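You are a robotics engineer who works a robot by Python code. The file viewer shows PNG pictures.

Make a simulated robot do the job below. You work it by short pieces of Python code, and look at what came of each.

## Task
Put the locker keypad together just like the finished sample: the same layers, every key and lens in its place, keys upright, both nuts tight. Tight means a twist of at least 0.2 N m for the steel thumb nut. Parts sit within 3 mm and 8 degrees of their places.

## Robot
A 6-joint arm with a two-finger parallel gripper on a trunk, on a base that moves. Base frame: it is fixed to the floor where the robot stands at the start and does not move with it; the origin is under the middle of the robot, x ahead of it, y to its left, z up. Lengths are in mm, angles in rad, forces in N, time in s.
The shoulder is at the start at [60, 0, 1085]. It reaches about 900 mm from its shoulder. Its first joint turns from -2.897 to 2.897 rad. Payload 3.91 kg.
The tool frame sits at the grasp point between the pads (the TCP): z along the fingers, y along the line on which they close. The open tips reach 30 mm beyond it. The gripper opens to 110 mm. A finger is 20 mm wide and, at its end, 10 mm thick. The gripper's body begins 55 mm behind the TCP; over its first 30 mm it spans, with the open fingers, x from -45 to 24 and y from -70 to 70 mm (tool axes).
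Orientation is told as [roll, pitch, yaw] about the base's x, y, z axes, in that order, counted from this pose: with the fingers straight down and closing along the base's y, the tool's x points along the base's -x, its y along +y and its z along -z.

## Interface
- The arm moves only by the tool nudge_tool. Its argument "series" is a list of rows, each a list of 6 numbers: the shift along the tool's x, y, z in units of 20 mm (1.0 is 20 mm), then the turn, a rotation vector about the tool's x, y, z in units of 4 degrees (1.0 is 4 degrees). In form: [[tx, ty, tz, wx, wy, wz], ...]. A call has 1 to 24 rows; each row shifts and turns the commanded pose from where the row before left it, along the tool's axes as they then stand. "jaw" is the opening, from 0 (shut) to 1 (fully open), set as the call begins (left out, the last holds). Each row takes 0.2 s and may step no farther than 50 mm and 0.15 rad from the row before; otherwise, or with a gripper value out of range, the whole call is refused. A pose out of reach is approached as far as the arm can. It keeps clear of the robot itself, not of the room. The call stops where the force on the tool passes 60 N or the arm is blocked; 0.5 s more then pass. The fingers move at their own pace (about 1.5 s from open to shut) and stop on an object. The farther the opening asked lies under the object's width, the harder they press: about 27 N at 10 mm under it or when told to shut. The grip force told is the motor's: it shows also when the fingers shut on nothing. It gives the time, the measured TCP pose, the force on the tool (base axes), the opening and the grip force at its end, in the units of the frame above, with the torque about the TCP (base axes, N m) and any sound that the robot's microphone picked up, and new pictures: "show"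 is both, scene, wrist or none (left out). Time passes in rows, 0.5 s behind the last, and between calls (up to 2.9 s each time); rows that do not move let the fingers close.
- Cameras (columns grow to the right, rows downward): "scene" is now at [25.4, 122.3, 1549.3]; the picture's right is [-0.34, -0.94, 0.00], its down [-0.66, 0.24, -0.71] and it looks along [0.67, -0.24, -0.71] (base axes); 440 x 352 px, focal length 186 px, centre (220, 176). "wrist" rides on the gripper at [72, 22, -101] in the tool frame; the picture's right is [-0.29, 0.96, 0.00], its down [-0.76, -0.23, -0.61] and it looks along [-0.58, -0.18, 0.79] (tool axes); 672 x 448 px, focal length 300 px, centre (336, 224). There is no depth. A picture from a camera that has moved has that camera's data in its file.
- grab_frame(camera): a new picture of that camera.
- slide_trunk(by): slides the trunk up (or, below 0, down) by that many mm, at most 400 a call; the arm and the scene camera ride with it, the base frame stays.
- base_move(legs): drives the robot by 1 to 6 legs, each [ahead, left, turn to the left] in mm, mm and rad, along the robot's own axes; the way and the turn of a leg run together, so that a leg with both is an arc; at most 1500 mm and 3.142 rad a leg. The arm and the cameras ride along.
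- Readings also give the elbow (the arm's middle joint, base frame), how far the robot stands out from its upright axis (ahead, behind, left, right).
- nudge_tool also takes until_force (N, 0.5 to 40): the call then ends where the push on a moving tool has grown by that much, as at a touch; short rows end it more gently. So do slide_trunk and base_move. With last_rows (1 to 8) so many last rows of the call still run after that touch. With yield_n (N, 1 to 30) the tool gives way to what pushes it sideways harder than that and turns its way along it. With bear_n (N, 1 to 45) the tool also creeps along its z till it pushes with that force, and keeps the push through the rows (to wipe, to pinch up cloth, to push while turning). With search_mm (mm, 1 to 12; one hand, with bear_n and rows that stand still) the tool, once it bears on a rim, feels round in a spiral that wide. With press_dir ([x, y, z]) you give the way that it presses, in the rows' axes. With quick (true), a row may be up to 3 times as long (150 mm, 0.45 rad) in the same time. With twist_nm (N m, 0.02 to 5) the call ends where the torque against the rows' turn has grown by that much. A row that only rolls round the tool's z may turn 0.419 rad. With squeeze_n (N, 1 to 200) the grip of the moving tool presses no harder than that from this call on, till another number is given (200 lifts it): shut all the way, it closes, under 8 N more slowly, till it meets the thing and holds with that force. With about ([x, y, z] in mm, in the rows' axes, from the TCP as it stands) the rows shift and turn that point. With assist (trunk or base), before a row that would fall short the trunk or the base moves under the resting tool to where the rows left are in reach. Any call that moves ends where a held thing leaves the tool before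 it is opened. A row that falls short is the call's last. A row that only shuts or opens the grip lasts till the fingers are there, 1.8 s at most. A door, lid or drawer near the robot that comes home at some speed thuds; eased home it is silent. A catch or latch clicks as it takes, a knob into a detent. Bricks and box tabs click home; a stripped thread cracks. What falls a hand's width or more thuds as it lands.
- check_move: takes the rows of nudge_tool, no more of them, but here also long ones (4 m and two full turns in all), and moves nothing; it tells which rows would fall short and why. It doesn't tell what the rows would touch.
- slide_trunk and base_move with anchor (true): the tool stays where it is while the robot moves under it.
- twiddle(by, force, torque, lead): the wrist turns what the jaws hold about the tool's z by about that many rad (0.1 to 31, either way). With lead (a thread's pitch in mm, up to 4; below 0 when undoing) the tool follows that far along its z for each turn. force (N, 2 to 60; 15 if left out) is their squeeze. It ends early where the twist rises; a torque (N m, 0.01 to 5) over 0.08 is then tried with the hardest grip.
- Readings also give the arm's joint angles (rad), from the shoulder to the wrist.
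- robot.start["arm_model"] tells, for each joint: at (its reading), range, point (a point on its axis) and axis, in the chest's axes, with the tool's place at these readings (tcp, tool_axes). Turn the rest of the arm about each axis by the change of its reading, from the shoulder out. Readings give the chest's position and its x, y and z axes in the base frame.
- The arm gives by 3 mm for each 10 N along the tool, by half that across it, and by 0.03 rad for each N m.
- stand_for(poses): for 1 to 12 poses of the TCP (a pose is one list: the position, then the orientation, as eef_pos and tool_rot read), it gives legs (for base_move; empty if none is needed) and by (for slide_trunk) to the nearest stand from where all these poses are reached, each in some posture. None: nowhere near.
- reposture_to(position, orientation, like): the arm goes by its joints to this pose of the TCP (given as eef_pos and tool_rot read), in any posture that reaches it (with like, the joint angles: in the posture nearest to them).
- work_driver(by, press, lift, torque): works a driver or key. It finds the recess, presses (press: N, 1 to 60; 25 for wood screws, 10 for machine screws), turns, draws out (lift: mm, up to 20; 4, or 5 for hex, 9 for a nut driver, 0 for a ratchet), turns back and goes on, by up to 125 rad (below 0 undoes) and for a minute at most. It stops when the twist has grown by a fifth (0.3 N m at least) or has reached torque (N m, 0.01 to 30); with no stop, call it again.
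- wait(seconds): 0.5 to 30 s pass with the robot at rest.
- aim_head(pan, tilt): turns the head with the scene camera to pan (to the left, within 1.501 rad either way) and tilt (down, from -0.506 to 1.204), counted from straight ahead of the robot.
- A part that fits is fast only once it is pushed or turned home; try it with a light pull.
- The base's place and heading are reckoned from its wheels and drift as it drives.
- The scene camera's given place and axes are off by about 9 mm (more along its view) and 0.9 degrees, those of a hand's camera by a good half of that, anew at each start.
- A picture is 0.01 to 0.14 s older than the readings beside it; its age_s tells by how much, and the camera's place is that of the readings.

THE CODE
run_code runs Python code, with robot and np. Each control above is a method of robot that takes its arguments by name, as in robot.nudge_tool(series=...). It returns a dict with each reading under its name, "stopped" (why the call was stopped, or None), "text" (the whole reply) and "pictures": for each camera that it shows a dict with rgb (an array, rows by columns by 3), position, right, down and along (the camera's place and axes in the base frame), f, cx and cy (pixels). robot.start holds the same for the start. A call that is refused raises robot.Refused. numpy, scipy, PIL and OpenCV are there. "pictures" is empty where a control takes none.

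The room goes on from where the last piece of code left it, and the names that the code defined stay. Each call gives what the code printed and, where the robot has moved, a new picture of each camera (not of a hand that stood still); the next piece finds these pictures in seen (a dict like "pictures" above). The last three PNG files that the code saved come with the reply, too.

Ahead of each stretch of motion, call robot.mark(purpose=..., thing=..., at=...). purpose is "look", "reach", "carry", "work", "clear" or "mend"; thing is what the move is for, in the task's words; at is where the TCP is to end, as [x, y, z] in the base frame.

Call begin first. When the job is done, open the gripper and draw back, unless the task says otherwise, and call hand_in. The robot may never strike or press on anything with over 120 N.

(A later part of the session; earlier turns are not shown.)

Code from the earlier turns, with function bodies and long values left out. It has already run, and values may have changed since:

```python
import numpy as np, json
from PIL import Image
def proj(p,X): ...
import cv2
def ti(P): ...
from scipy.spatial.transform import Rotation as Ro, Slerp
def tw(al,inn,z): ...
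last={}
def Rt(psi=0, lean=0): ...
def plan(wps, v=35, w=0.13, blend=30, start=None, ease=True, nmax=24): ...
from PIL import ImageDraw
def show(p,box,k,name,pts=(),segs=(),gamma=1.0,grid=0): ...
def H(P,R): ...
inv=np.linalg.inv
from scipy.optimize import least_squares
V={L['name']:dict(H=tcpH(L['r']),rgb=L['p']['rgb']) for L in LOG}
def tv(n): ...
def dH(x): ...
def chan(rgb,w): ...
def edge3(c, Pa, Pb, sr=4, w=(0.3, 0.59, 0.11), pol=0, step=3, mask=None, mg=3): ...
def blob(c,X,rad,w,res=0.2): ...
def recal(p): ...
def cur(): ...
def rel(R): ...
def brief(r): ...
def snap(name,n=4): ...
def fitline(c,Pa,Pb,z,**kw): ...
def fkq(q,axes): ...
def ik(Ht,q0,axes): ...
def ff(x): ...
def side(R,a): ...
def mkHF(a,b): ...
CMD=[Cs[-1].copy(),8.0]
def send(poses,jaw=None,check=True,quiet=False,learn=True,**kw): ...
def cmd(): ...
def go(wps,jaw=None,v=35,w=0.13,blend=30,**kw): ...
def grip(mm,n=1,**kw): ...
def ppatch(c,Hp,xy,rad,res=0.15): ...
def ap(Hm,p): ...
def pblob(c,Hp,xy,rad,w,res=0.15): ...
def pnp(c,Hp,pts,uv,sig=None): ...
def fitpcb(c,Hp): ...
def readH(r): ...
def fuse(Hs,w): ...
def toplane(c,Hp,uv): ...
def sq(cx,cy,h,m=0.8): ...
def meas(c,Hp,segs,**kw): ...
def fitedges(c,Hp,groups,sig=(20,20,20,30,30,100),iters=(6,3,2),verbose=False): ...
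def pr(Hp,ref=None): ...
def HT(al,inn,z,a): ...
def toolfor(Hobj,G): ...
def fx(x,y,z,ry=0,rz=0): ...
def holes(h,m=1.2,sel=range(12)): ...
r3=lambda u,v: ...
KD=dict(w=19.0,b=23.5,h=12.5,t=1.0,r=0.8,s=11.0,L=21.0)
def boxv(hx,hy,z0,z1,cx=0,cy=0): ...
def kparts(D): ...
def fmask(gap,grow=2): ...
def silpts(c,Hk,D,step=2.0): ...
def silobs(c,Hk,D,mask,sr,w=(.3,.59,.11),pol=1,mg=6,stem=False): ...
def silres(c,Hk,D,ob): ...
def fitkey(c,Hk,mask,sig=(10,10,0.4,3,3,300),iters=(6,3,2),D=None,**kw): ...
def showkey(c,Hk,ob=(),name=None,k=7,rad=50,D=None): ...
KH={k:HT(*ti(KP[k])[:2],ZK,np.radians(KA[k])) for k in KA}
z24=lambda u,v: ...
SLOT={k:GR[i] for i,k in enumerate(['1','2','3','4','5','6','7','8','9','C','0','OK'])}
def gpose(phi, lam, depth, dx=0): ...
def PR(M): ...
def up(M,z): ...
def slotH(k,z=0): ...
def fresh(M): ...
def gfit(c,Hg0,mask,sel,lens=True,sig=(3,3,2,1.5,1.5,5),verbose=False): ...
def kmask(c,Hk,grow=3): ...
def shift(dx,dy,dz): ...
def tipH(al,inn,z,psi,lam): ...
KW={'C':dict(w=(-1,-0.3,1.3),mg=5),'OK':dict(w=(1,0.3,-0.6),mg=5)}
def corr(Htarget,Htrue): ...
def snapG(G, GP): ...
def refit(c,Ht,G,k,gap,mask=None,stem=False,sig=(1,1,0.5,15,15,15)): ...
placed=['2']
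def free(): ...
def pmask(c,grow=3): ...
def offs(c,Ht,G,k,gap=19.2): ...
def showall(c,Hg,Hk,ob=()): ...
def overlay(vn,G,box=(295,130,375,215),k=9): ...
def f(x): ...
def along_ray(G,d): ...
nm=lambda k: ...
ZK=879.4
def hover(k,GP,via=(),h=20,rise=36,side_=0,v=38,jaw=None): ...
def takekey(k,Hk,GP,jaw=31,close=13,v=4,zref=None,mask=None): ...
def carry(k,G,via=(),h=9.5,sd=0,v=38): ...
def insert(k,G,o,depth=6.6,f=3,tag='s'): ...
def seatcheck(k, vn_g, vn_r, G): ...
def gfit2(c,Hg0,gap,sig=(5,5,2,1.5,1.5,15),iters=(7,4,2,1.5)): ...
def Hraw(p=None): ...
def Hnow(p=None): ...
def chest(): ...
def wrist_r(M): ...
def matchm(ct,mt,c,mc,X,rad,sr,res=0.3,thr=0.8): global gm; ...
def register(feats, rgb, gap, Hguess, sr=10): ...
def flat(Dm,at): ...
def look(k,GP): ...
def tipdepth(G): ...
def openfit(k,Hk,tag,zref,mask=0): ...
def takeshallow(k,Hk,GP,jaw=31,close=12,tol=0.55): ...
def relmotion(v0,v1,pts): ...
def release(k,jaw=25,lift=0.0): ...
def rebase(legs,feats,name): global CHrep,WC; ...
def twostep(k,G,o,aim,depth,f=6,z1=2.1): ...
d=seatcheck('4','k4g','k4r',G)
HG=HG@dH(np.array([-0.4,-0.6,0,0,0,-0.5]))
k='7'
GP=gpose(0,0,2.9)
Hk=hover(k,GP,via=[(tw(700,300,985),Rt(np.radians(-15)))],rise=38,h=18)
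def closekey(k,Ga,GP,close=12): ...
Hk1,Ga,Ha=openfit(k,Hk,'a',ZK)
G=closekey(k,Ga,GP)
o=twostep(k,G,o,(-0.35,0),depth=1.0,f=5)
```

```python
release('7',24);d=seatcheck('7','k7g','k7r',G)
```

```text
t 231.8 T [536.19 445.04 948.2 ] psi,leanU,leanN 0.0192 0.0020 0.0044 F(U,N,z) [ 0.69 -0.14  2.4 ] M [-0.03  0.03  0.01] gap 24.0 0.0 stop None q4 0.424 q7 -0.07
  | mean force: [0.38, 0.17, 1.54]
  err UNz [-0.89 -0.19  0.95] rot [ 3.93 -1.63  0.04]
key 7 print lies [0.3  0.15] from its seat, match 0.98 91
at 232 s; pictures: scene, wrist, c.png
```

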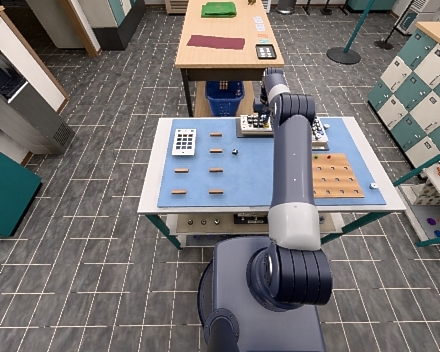

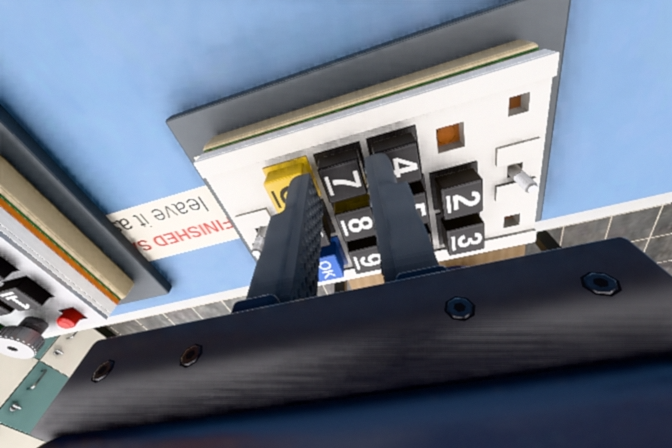

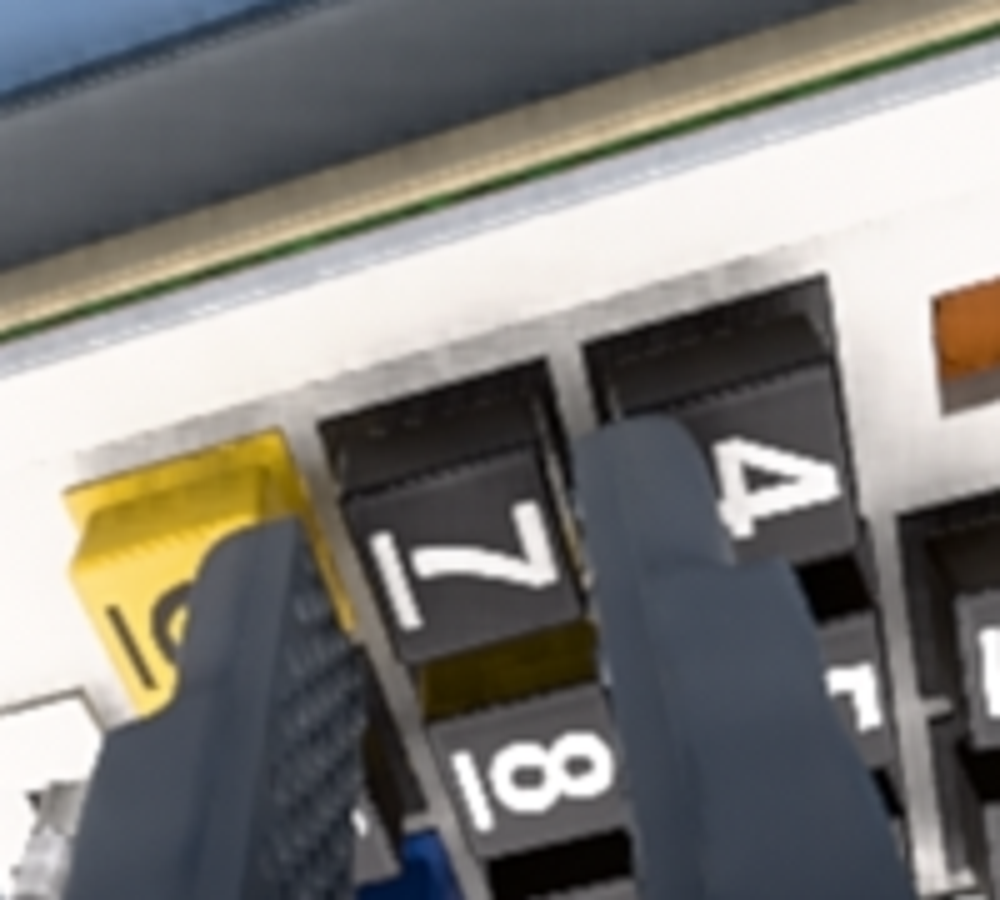

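```python
def takeshallow(k,Hk,GP,jaw=31,close=12,lo=2.2,hi=4.1):
    off=H(np.array([0,0.45,0]),np.eye(3))
    Hc_=corr(Hk@GP@off,V['k'+k+'h']['H']);dz=CMD[0][2,3]-Hc_[2,3]
    r=send(plan([PR(up(Hc_,dz*0.6)),PR(Hc_)],v=4,blend=2,start=cmd()),jaw=jaw,until_force=5,quiet=True)
    if r['stopped']: brief(r);raise RuntimeError('touch')
    Hk1,Ga,Ha=openfit(k,Hk,'a',ZK);want=tipdepth(inv(GP)).max()
    if not lo<tipdepth(Ga).max()<hi:
        r=send([shift(0,0,-0.75*(want-tipdepth(Ga).max()))],learn=False,quiet=True);Hk1,Ga,Ha=openfit(k,Hk1,'a',ZK)
    if abs(Ga[1,3])>2.5 or not lo<tipdepth(Ga).max()<hi+0.2: raise RuntimeError('off')
    return closekey(k,Ga,GP,close)
k='1';GP=gpose(0,0,3.1);Hk=hover(k,GP,rise=32,h=18)
G=takeshallow(k,Hk,GP)
o=carry(k,G,h=10.5)
```

```text
wrist r 536.1 [-2.03  0.    0.  ]
t 236.0 T [404.71 299.11 924.48] psi,leanU,leanN -2.0277 0.0041 0.0003 F(U,N,z) [ 0.02 -0.41 -0.3 ] M [-0.01 -0.02  0.  ] gap 24.0 0.2 stop None q4 1.244 q7 2.21
  err UNz [-1.01 -2.01  0.18] rot [ 0.29 -4.09  4.4 ]
[405.79 300.41 879.37] rot [  -0.03   -0.17 -463.14] 0.12 48 shift [ 0.38 -0.6 ]
 free z [406.11 300.2  878.48] rot [  -0.04   -0.17 -462.46] 0.04
open: size z 878.45 [406.17 300.03 879.15] rot [  -0.05   -0.23 -460.52] 0.13 65 in tool [-0.41 -2.6  26.37] tip depths [3.63 3.66]
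Traceback (most recent call last):
  File "code106", line 13, in <module>
    G=takeshallow(k,Hk,GP)
  File "code106", line 10, in takeshallow
    if abs(Ga[1,3])>2.5 or not lo<tipdepth(Ga).max()<hi+0.2: raise RuntimeError('off')
                                                             ^^^^^^^^^^^^^^^^^^^^^^^^^
RuntimeError: off
at 238 s; pictures: scene, wrist, a.png, b.png
```

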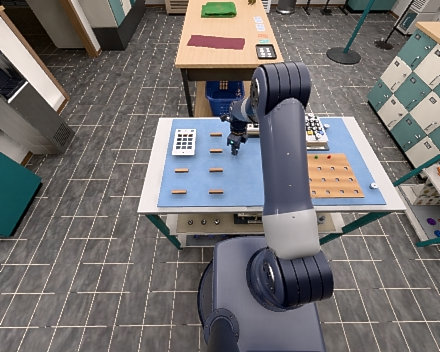

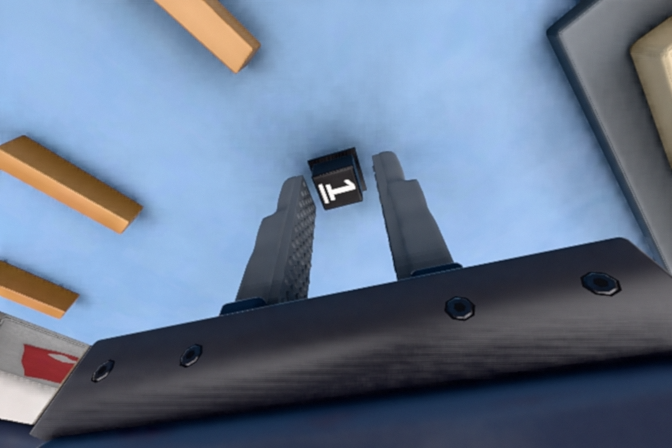

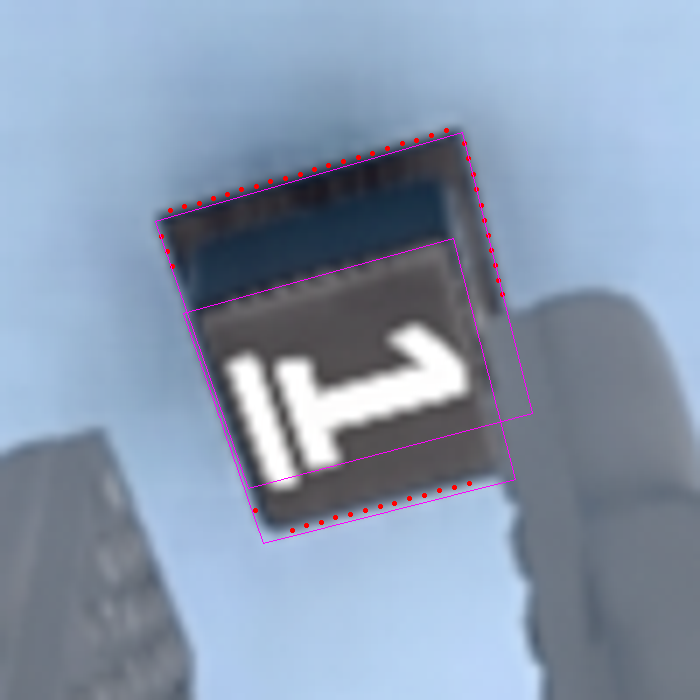

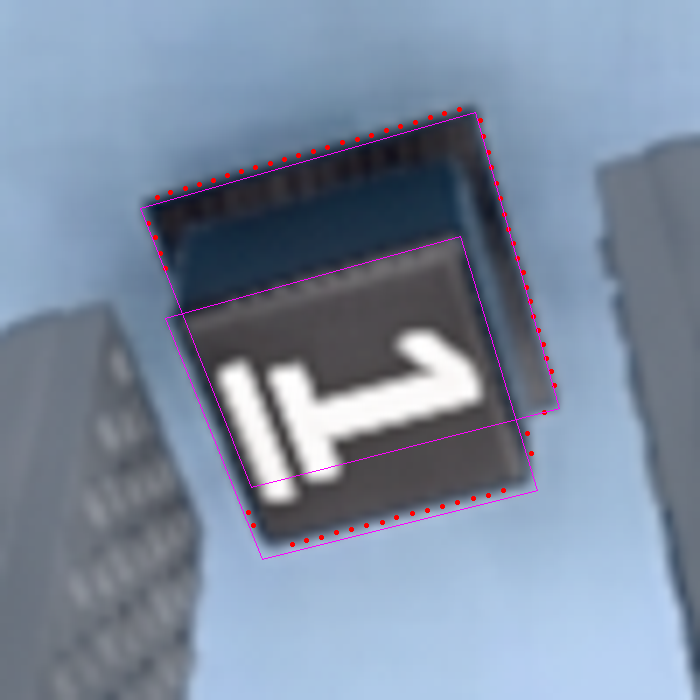

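```python
P,R=cmd();r=send([(P-1.7*R[:,1],R)],learn=False,quiet=True)
Hk1,Ga,Ha=openfit(k,Hk,'a',ZK)
G=closekey(k,Ga,GP)
o=carry(k,G,h=10.5)
```

```text
open: size z 878.74 [405.43 300.53 879.3 ] rot [  -0.16   -0.18 -461.21] 0.09 65 in tool [-0.74  0.14 26.38] tip depths [3.61 3.64]
gap 19.2 16.3
held 0.09 43 in tool [-0.18 -0.47 26.38] rot [-0.01 -1.67  0.56] tip depths [3.6  3.64]
to [482.99 444.02 952.61] [ 0.02  0.   -0.  ] wrist r 671.5
t 243.7 T [482.49 444.17 951.89] psi,leanU,leanN 0.0212 -0.0005 0.0051 F(U,N,z) [-0.24 -0.16 -0.7 ] M [0.02 0.02 0.01] gap 19.2 16.4 stop None q4 0.443 q7 0.01
  err UNz [-0.51  0.15 -0.73] rot [6.8  0.56 2.06]
guide [-2.65  0.27  6.64] rot [ 0.07 -0.01  1.17] 0.05 26 | stem [ 3.18  0.29 -3.32] rot [ 0.35 -6.8   0.9 ]
at 244 s; pictures: scene, wrist, b.png, a.png
```

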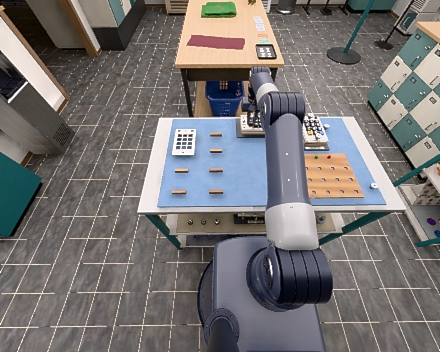

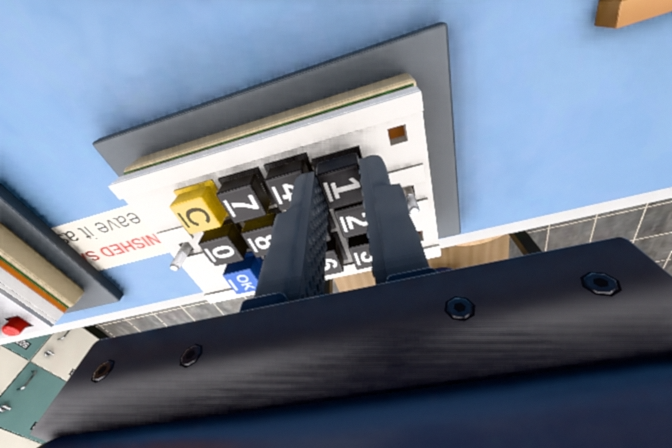

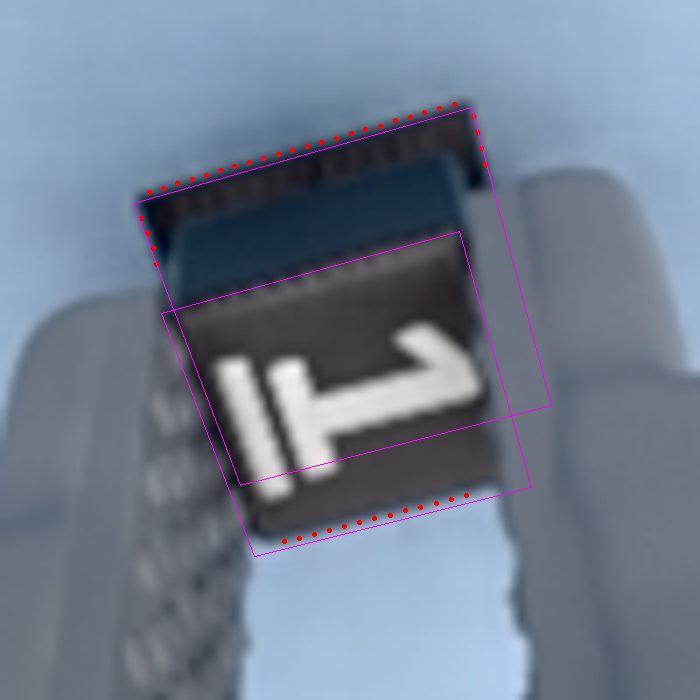

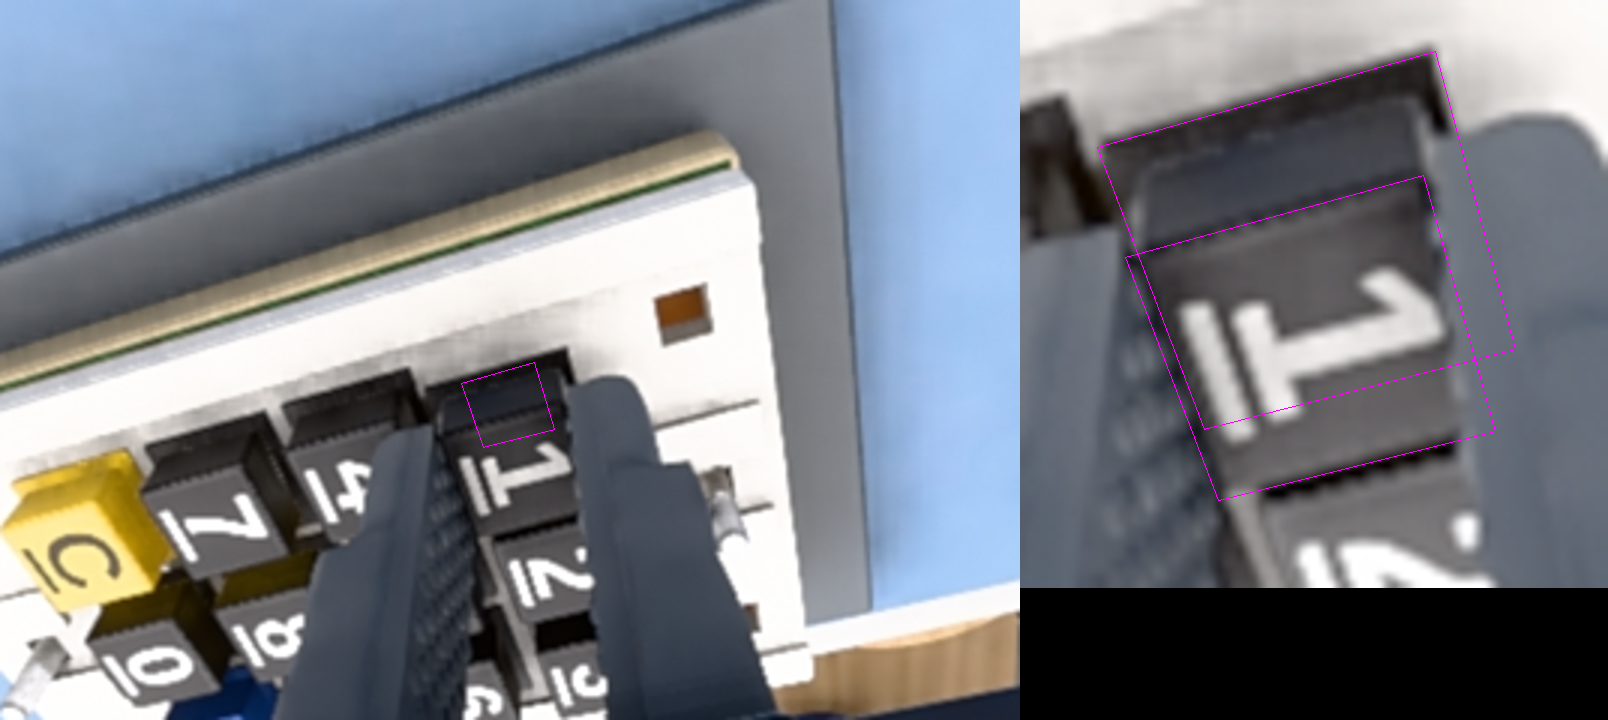

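```python
import inspect
print(SLOT, KD, placed)
c=tv('k1p');Ht=V['k1p']['H'];Hk=Ht@G
print('by arm', ap(inv(HG),ap(Hk,[0,0,-KD['L']]))-SLOT['1'])
m=fmask(19.2,3)|kmask(c,Hk)|pmask(c,5)
Hg,e,n=gfit(c,HG,m,free(),sig=(3,3,0.05,0.5,0.5,1),verbose=True)
print(pr(Hg,HG),e,n,ap(inv(Hg),ap(Hk,[0,0,-KD['L']]))-SLOT['1'])
segs=[(proj(c,ap(Hg,a)),proj(c,ap(Hg,b))) for a,b in holes(6.24,0,free())+sq(-34,71.1,4.05,0)+sq(34,71.1,4.05,0)]
show(c,(0,0,672,448),2,'a.png',segs=segs)
show(tv('k7r'),(0,0,672,448),2,'b.png')
```

```text
{'1': array([-27. ,  40.5,   0. ]), '2': array([ 0. , 40.5,  0. ]), '3': array([27. , 40.5,  0. ]), '4': array([-27. ,  13.5,   0. ]), '5': array([ 0. , 13.5,  0. ]), '6': array([27. , 13.5,  0. ]), '7': array([-27. , -13.5,   0. ]), '8': array([  0. , -13.5,   0. ]), '9': array([ 27. , -13.5,   0. ]), 'C': array([-27. , -40.5,   0. ]), '0': array([  0. , -40.5,   0. ]), 'OK': array([ 27. , -40.5,   0. ])} {'w': 19.55, 'b': 23.75, 'h': 13.25, 't': 1.3, 'r': 1.15, 's': 11.2, 'L': 21.0} ['2', 'C', '0', '8', '5', '9', '3', 'OK', '6', '4', '7']
by arm [0.48 0.52 3.33]
[-36.85  67.05   0.  ] [-31.15  67.05   0.  ] 6 0.34
[-29.95  68.25   0.  ] [-29.95  73.95   0.  ] 6 0.43
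[-31.15  75.15   0.  ] [-36.85  75.15   0.  ] 6 0.36
[-38.05  73.95   0.  ] [-38.05  68.25   0.  ] 7 0.26
[0.   0.82 0.01] rot [0.09 0.   0.04] 0.3338571601178841 25 [ 0.48 -0.3   3.31]
at 244 s; pictures: a.png, b.png
```

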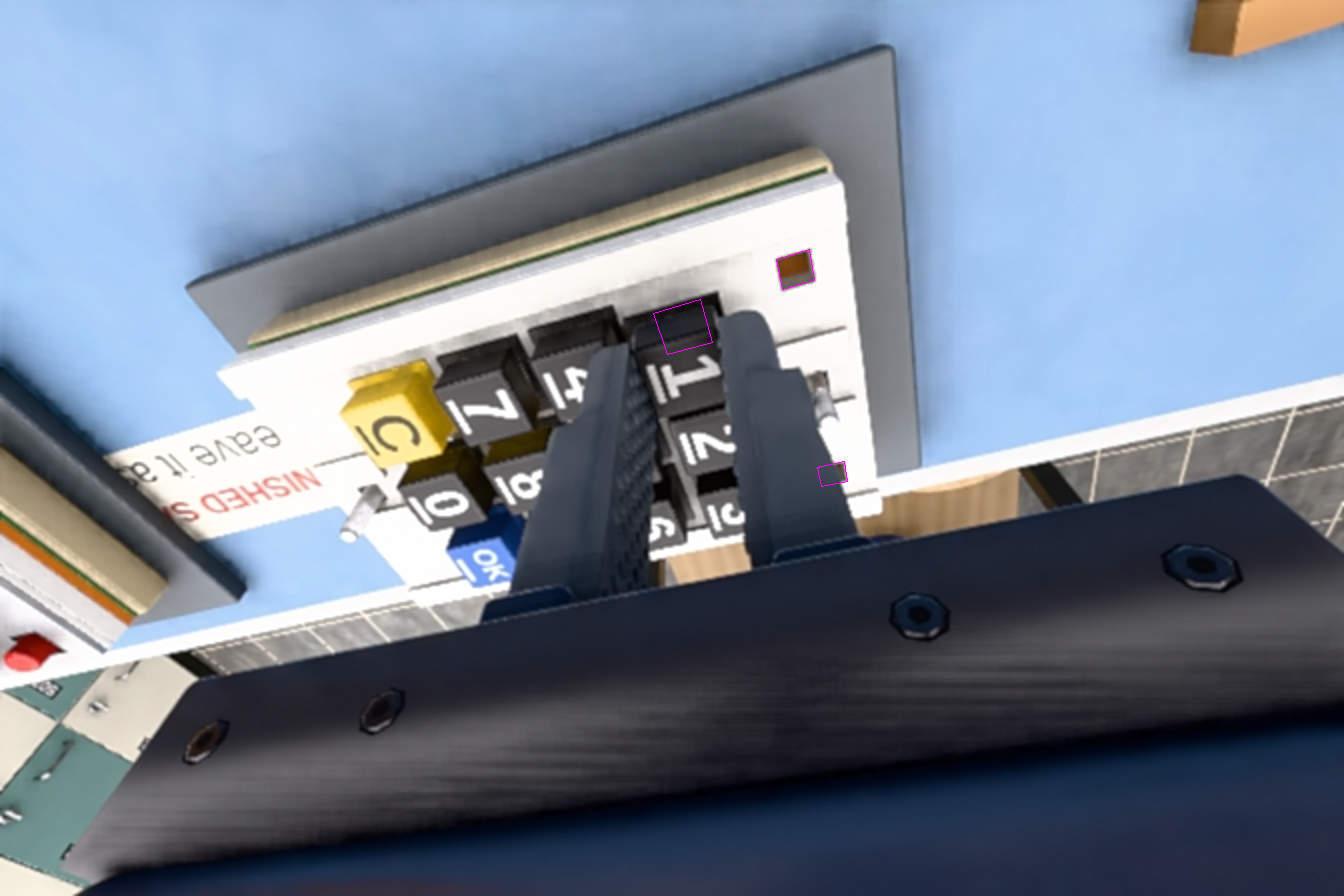

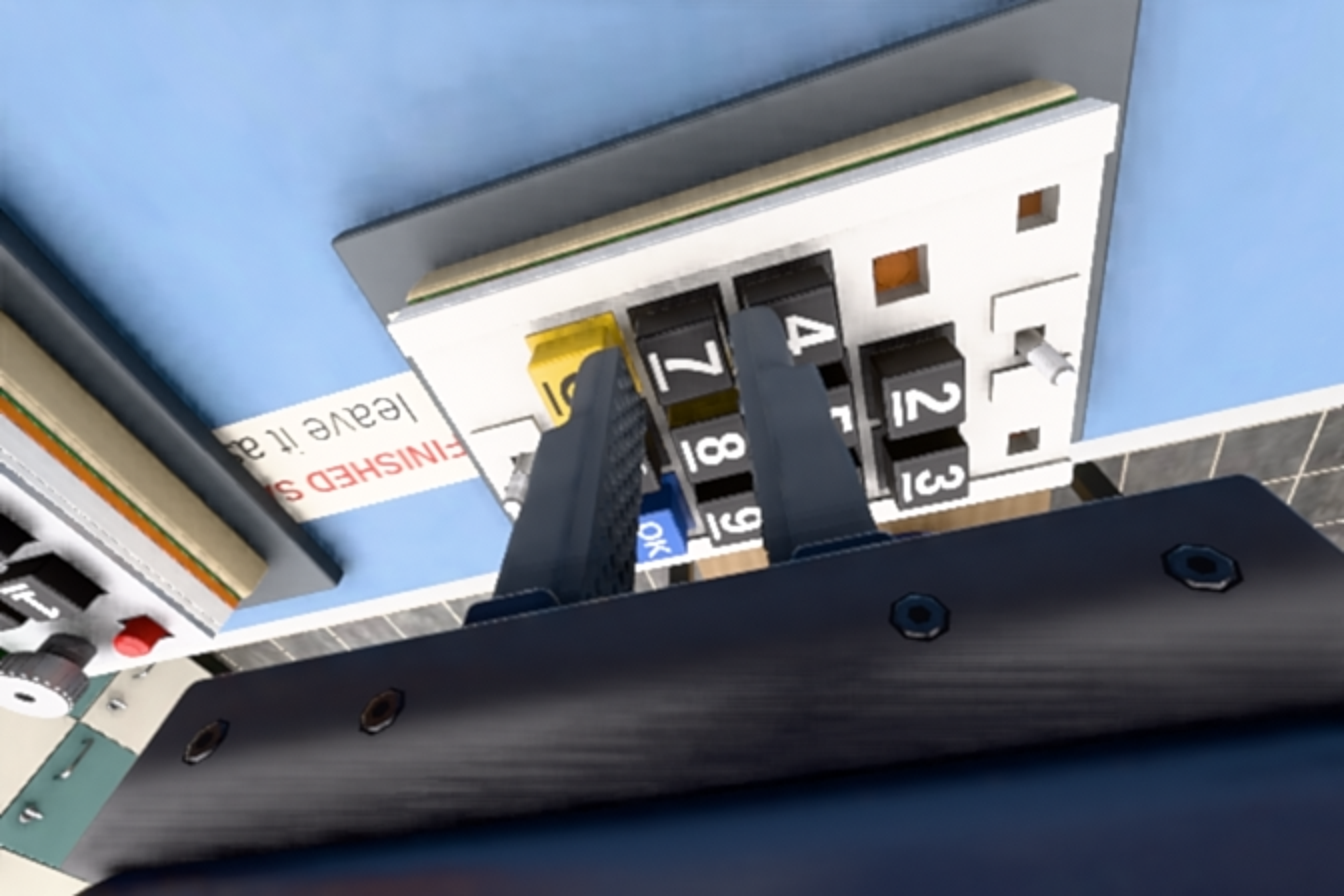

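```python
c7=tv('k7r');gap7=V['k7r']['r']['finger_gap']
Hg7,e,n=gfit(c7,HG,fmask(gap7,3)|pmask(c7,5),free(),sig=(3,3,0.3,1,1,5));print(pr(Hg7,HG),e,n)
def regfit(c,Ht,gap,ref,Hgr,feats,sig=(3,3,0.3,1,1,3),extra=None):
    ct=tv(ref);mt=fmask(V[ref]['r']['finger_gap'],2);mc=fmask(gap,2)
    if extra is not None: mc=mc|extra
    ob=[]
    for p,rad in feats:
        m=matchm(ct,mt,c,mc,ap(Hgr,p),rad,3)
        if m: ob.append((np.array(p,float),m[0]))
    Ps=np.array([o[0] for o in ob]);uv=np.array([o[1] for o in ob])
    f=lambda x:np.r_[((proj(c,ap(Hgr@dH(x),Ps))-uv)/0.25).ravel(),x/np.array(sig)]
    so=least_squares(f,np.zeros(6),loss='soft_l1');print(len(ob),Ps[:,:2].tolist(),(so.fun[:-6]*0.25).round(2));return Hgr@dH(so.x)
FE=[((-34,71.1,0),6.5),((-27,-13.5,15.2),7),((0,40.5,15.2),6),((0,-13.5,15.2),5),((-27,16,15.2),4),((-50,83,2.6),4)]
Hg=regfit(c,Ht,19.2,'k7r',Hg7,FE[:4]);print(pr(Hg,HG),ap(inv(Hg),ap(Hk,[0,0,-KD['L']]))-SLOT['1'])
Hg=regfit(c,Ht,19.2,'k7r',Hg7,FE[:4],sig=(3,3,2,1,1,3));print(pr(Hg,HG),ap(inv(Hg),ap(Hk,[0,0,-KD['L']]))-SLOT['1'])
```

```text
[-0.13  1.15  0.24] rot [-0.01  0.86  0.95] 0.1788266438331665 91
2 [[-34.0, 71.1], [-27.0, -13.5]] [-0.03 -0.01  0.04 -0.  ]
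[-0.12  1.    0.3 ] rot [0.02 0.87 0.51] [ 0.61 -0.46  3.  ]
2 [[-34.0, 71.1], [-27.0, -13.5]] [-0.01 -0.02  0.01  0.02]
[-0.13  1.01  0.34] rot [0.01 0.86 0.52] [ 0.63 -0.47  2.96]
at 244 s; pictures: none, as the robot has not moved
```

```python
offs_old=offs
def offs(c,Ht,G,k,gap=19.2):
    Hk=Ht@G;Hg=regfit(c,Ht,gap,'k7r',Hg7,FE[:4],sig=(3,3,0.7,1,1,3))
    o=ap(inv(Hg),ap(Hk,[0,0,-KD['L']]))-SLOT[k];print('guide',pr(Hg,HG),'| stem',o,'rot',Ro.from_matrix((inv(Hg)@Hk)[:3,:3]).as_rotvec()*1000);return o,Hg
o=np.array([0.6,-0.42,3.0])
d=np.array([-0.35,0])-o[:2]
r=send([shift(d[0]*.6,d[1]*.6,-0.3),shift(d[0]*.85,d[1]*.85,-0.9)],learn=False)
c=snap('k1q');o,Hg=offs(c,V['k1q']['H'],G,'1')
```

```text
t 244.5 T [482.38 443.08 951.72] psi,leanU,leanN 0.0195 0.0008 0.0051 F(U,N,z) [0.82 0.04 0.5 ] M [-0.01  0.03  0.01] gap 19.2 16.7 stop None q4 0.449 q7 0.01
  err UNz [-0.2  -0.15  0.1 ] rot [ 5.88 -0.88  0.14]
2 [[-34.0, 71.1], [-27.0, -13.5]] [-0.01  0.02  0.01 -0.03]
guide [-0.48  0.67  0.44] rot [-0.02  0.88  1.35] | stem [-0.08 -0.05  2.7 ] rot [-0.92 -7.59 -0.96]
at 244 s; pictures: scene, wrist
```

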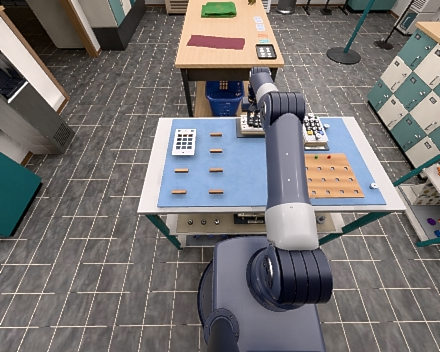

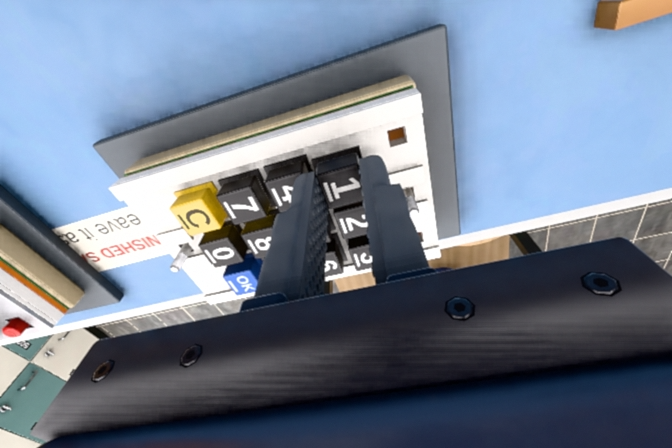

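```python
d=o-np.r_[-0.25,0,0];d[:2]*=0.85
o=insert('1',G,d,depth=1.0,f=6)
```

```text
t 245.4 T [481.63 443.62 947.53] psi,leanU,leanN 0.0194 -0.0002 0.0036 F(U,N,z) [-0.59 -0.39  1.9 ] M [-0.02 -0.05 -0.01] gap 19.2 16.6 stop None q4 0.450 q7 0.01
  err UNz [-0.91  0.54 -0.4 ] rot [ 4.46  0.14 -0.  ]
2 [[-34.0, 71.1], [-27.0, -13.5]] [ 0.03 -0.01 -0.04  0.03]
guide [ 0.08  1.53 -0.26] rot [-0.02  0.84  0.9 ] | stem [-0.17 -0.14 -0.8 ] rot [ 0.13 -6.15 -0.65]
at 245 s; pictures: scene, wrist, a.png
```

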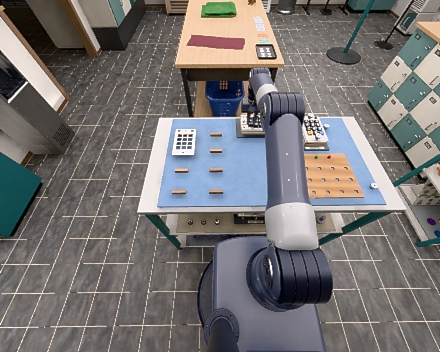

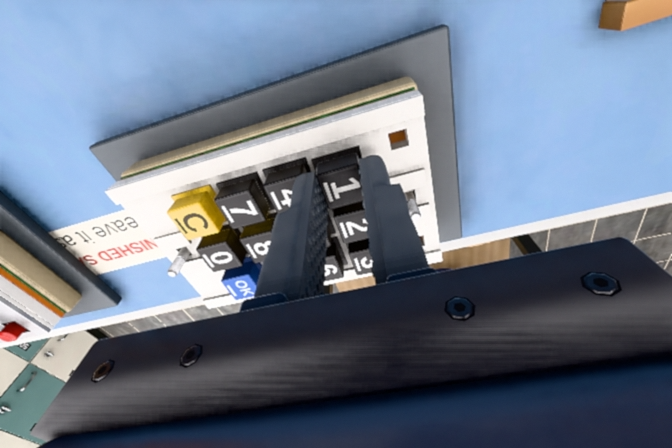

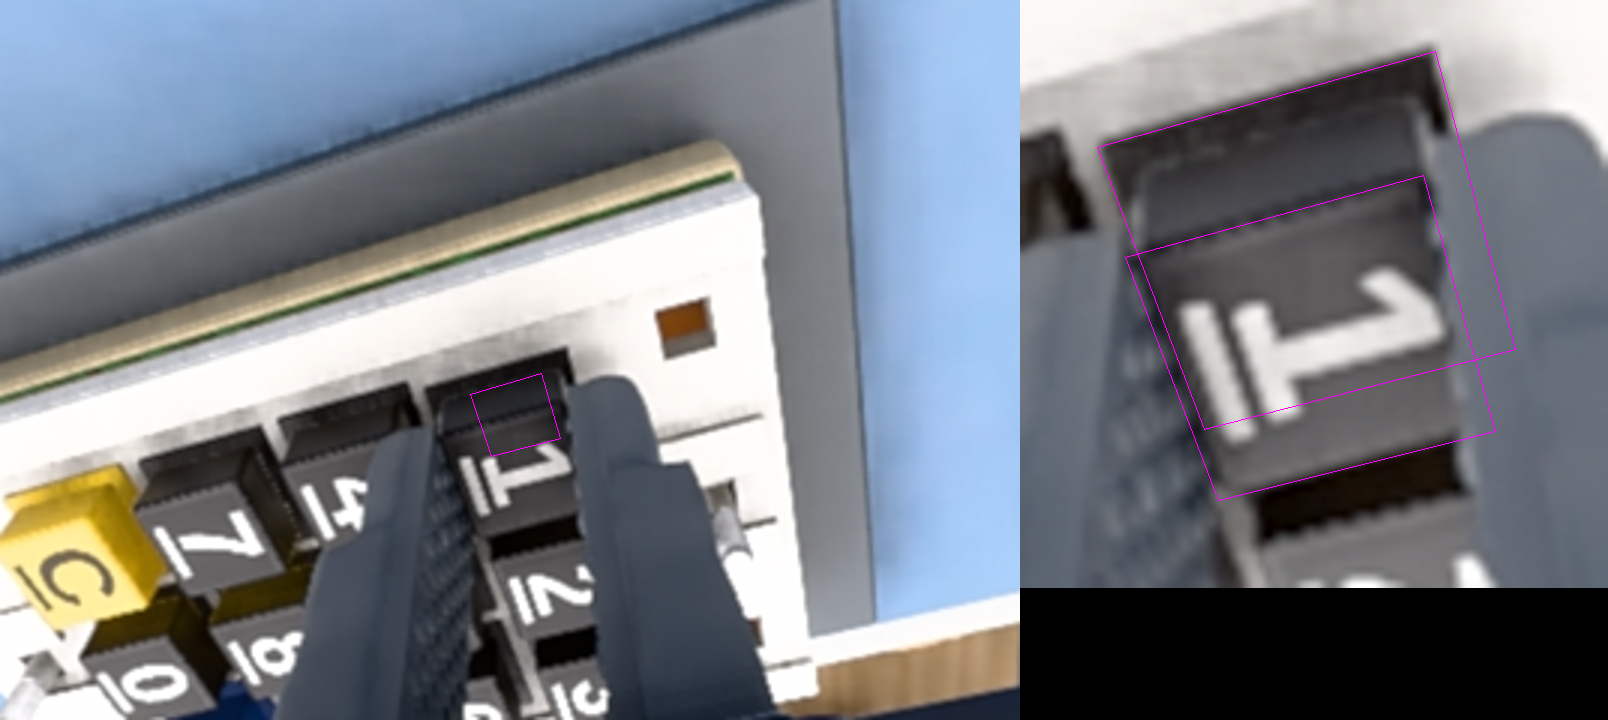

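```python
release('1',24)
c=tv('k1r');Hg=regfit(c,V['k1r']['H'],last['finger_gap'],'k7r',Hg7,FE[:4],sig=(3,3,0.7,1,1,3))
cg=tv('k1g');Hk=V['k1g']['H']@G;t=ppatch(cg,Hk,(0,0),7,0.15).mean(2)
Hs=Hg@H(SLOT['1']+np.array([0,0,KD['h']+KD['t']+0.4]),np.eye(3))
im=ppatch(c,Hs,(0,0),13,0.15).mean(2);cc=cv2.matchTemplate(im,t,cv2.TM_CCOEFF_NORMED);j,i=np.unravel_index(cc.argmax(),cc.shape)
print(np.array([i-(cc.shape[1]-1)/2,-(j-(cc.shape[0]-1)/2)])*0.15,cc.max())
print(list(V.keys()))
```

```text
t 246.2 T [482.92 443.3  948.23] psi,leanU,leanN 0.0190 0.0051 0.0024 F(U,N,z) [2.08 0.71 2.5 ] M [ 0.   -0.14  0.01] gap 24.5 0.6 stop None q4 0.447 q7 0.01
  | mean force: [0.91, -0.19, 2.84]
  err UNz [0.37 0.22 0.3 ] rot [ 3.2  -5.15 -0.41]
1 [[-34.0, 71.1]] [-0. -0.]
[-0.3  -0.45] 0.99292874
['W4', 'W5', 'W6', 'W7', 'W8', 'W9', 'W3', 'P1', 'P2', 'P3', 'P4', 'P5', 'P6', 'P7', 'P8', 'P9', 'O1', 'O2', 'O3', 'O4', 'O5', 'G1', 'G2', 'G3', 'G4', 'G5', 'k2h', 'k2a', 'k2g', 'k2p', 'k2q', 'k2s', 'k2r', 'kCv', 'kCh', 'kCa', 'kCg', 'kCp', 'kCs', 'kCr', 'k0h', 'k0a', 'k0g', 'k0p', 'k0s', 'k0r', 'k8h', 'k8a', 'k8g', 'k8p', 'k8s', 'k8r', 'k5h', 'k5a', 'k5g', 'k5p', 'k5s', 'k5s2', 'k5r', 'B0', 'k9h', 'k9a', 'k9g', 'k9p', 'k9s', 'k9r', 'k3h', 'k3a', 'k3g', 'k3p', 'k3s', 'k3q', 'k3s2', 'k3r', 'kOKh', 'kOKa', 'kOKg', 'kOKd', 'kOKp', 'kOKs', 'kOKs2', 'kOKr', 'B2', 'k6h', 'k6a', 'k6g', 'k6p', 'k6q', 'k6s', 'k6r', 'k4h', 'k4a', 'k4g', 'k4p', 'k4q', 'k4s', 'k4r', 'k7h', 'k7a', 'k7g', 'k7p', 'k7q', 'k7s', 'k7r', 'k1h', 'k1a', 'k1g', 'k1p', 'k1q', 'k1s', 'k1r']
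at 246 s; pictures: scene, wrist, c.png
```

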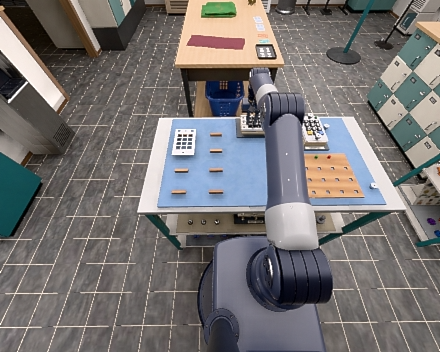

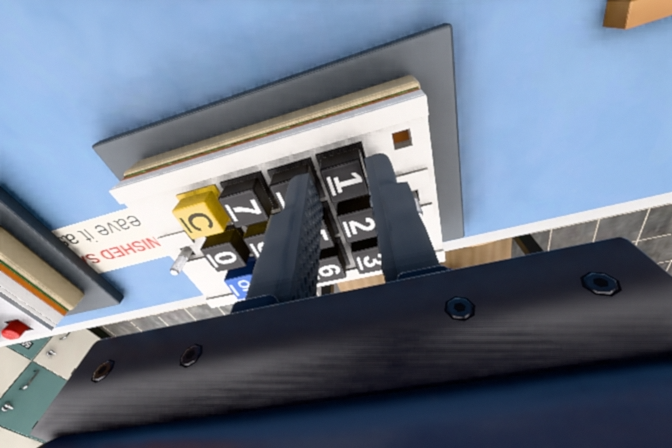

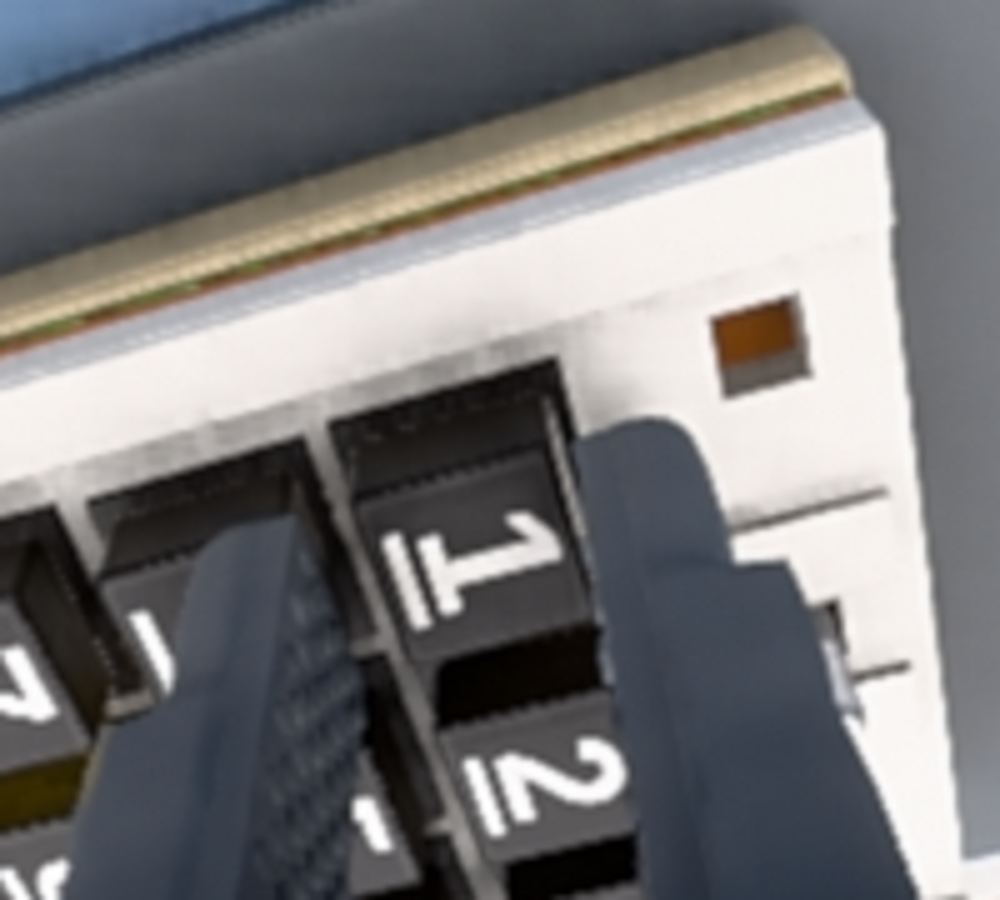

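```python
LR=tw(844.3,280.2,874);LGn=tw(785.5,278.1,874)
def sheet(X,name,rad=16,k=260,nmax=18,maxd=260,names=None):
    out=[]
    for n_,v in V.items():
        if names is not None and n_ not in names: continue
        c=tv(n_);d=(X-c['position']);w=d@c['along']
        if w<=0: continue
        u=proj(c,X)
        if not(10<u[0]<662 and 10<u[1]<438): continue
        gap=v['r']['finger_gap'] if 'r' in v and v['r'] else 110
        if fmask(gap,1)[int(u[1]),int(u[0])]: continue
        if np.linalg.norm(d)>maxd: continue
        out.append((np.linalg.norm(d),n_,c,u,w))
    out.sort(key=lambda t:t[0]);out=out[:nmax]
    S=Image.new('RGB',(6*k,k*((len(out)+5)//6)))
    for i,(d,n_,c,u,w) in enumerate(out):
        h=rad*c['f']/w*1.15;box=(int(u[0]-h),int(u[1]-h),int(u[0]-h)+int(2*h),int(u[1]-h)+int(2*h))
        im=show(c,box,k/int(2*h),None,pts=[u]);ImageDraw.Draw(im).text((3,3),f"{n_} {d:.0f}",fill=(255,255,0));S.paste(im,(k*(i%6),k*(i//6)))
    S.save(name);return [o[1] for o in out]
print(sheet(LR,'a.png'));print(sheet(LGn,'b.png'))
```

```text
Traceback (most recent call last):
  File "code116", line 21, in <module>
    print(sheet(LR,'a.png'));print(sheet(LGn,'b.png'))
          ~~~~~^^^^^^^^^^^^
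  File "code116", line 20, in sheet
    S.save(name);return [o[1] for o in out]
    ~~~~~~^^^^^^
ValueError: cannot write empty image
at 246 s; pictures: none, as the robot has not moved
```

```python
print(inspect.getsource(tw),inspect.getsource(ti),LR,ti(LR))
for n_ in ['k1h','k2h','k3h','k4h','k6h','k7h','W5','W6','W7','W8','W9']:
    c=tv(n_);print(n_,ti(c['position']),proj(c,LR),proj(c,LGn),np.linalg.norm(LR-c['position']).round())
print({k_:ti(v[:3,3]).round(1).tolist() for k_,v in KH.items()})
```

```text
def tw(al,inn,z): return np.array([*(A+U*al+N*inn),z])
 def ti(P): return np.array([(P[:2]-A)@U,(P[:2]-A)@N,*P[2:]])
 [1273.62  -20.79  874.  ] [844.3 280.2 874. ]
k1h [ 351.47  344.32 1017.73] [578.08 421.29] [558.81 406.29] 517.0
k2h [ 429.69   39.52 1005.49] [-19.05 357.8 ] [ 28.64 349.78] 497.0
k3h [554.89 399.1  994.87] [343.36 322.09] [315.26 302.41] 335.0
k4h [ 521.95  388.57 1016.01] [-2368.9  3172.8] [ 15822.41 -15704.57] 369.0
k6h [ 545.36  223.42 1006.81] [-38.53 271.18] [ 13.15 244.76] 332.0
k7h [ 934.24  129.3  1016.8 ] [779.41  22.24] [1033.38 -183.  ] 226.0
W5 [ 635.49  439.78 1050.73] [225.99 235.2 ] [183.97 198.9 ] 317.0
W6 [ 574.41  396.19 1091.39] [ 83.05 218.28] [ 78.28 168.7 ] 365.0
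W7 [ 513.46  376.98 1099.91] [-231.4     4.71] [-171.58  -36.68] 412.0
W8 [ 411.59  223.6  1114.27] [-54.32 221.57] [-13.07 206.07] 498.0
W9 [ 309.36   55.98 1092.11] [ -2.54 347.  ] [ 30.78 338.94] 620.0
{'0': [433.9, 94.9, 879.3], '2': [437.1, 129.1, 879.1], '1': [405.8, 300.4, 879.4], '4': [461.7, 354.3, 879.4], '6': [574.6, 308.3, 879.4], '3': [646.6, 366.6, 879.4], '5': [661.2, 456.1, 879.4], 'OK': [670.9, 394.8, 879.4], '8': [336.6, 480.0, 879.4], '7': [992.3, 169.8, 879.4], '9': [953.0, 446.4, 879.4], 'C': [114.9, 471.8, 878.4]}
at 246 s; pictures: none, as the robot has not moved
```

```python
print(sheet(LR,'a.png',maxd=480));print(sheet(LGn,'b.png',maxd=480))
```

```text
['W4', 'B2', 'W6']
['W4', 'k6h', 'W5', 'B2', 'W6', 'kCs', 'kCp', 'B0']
at 246 s; pictures: a.png, b.png
```

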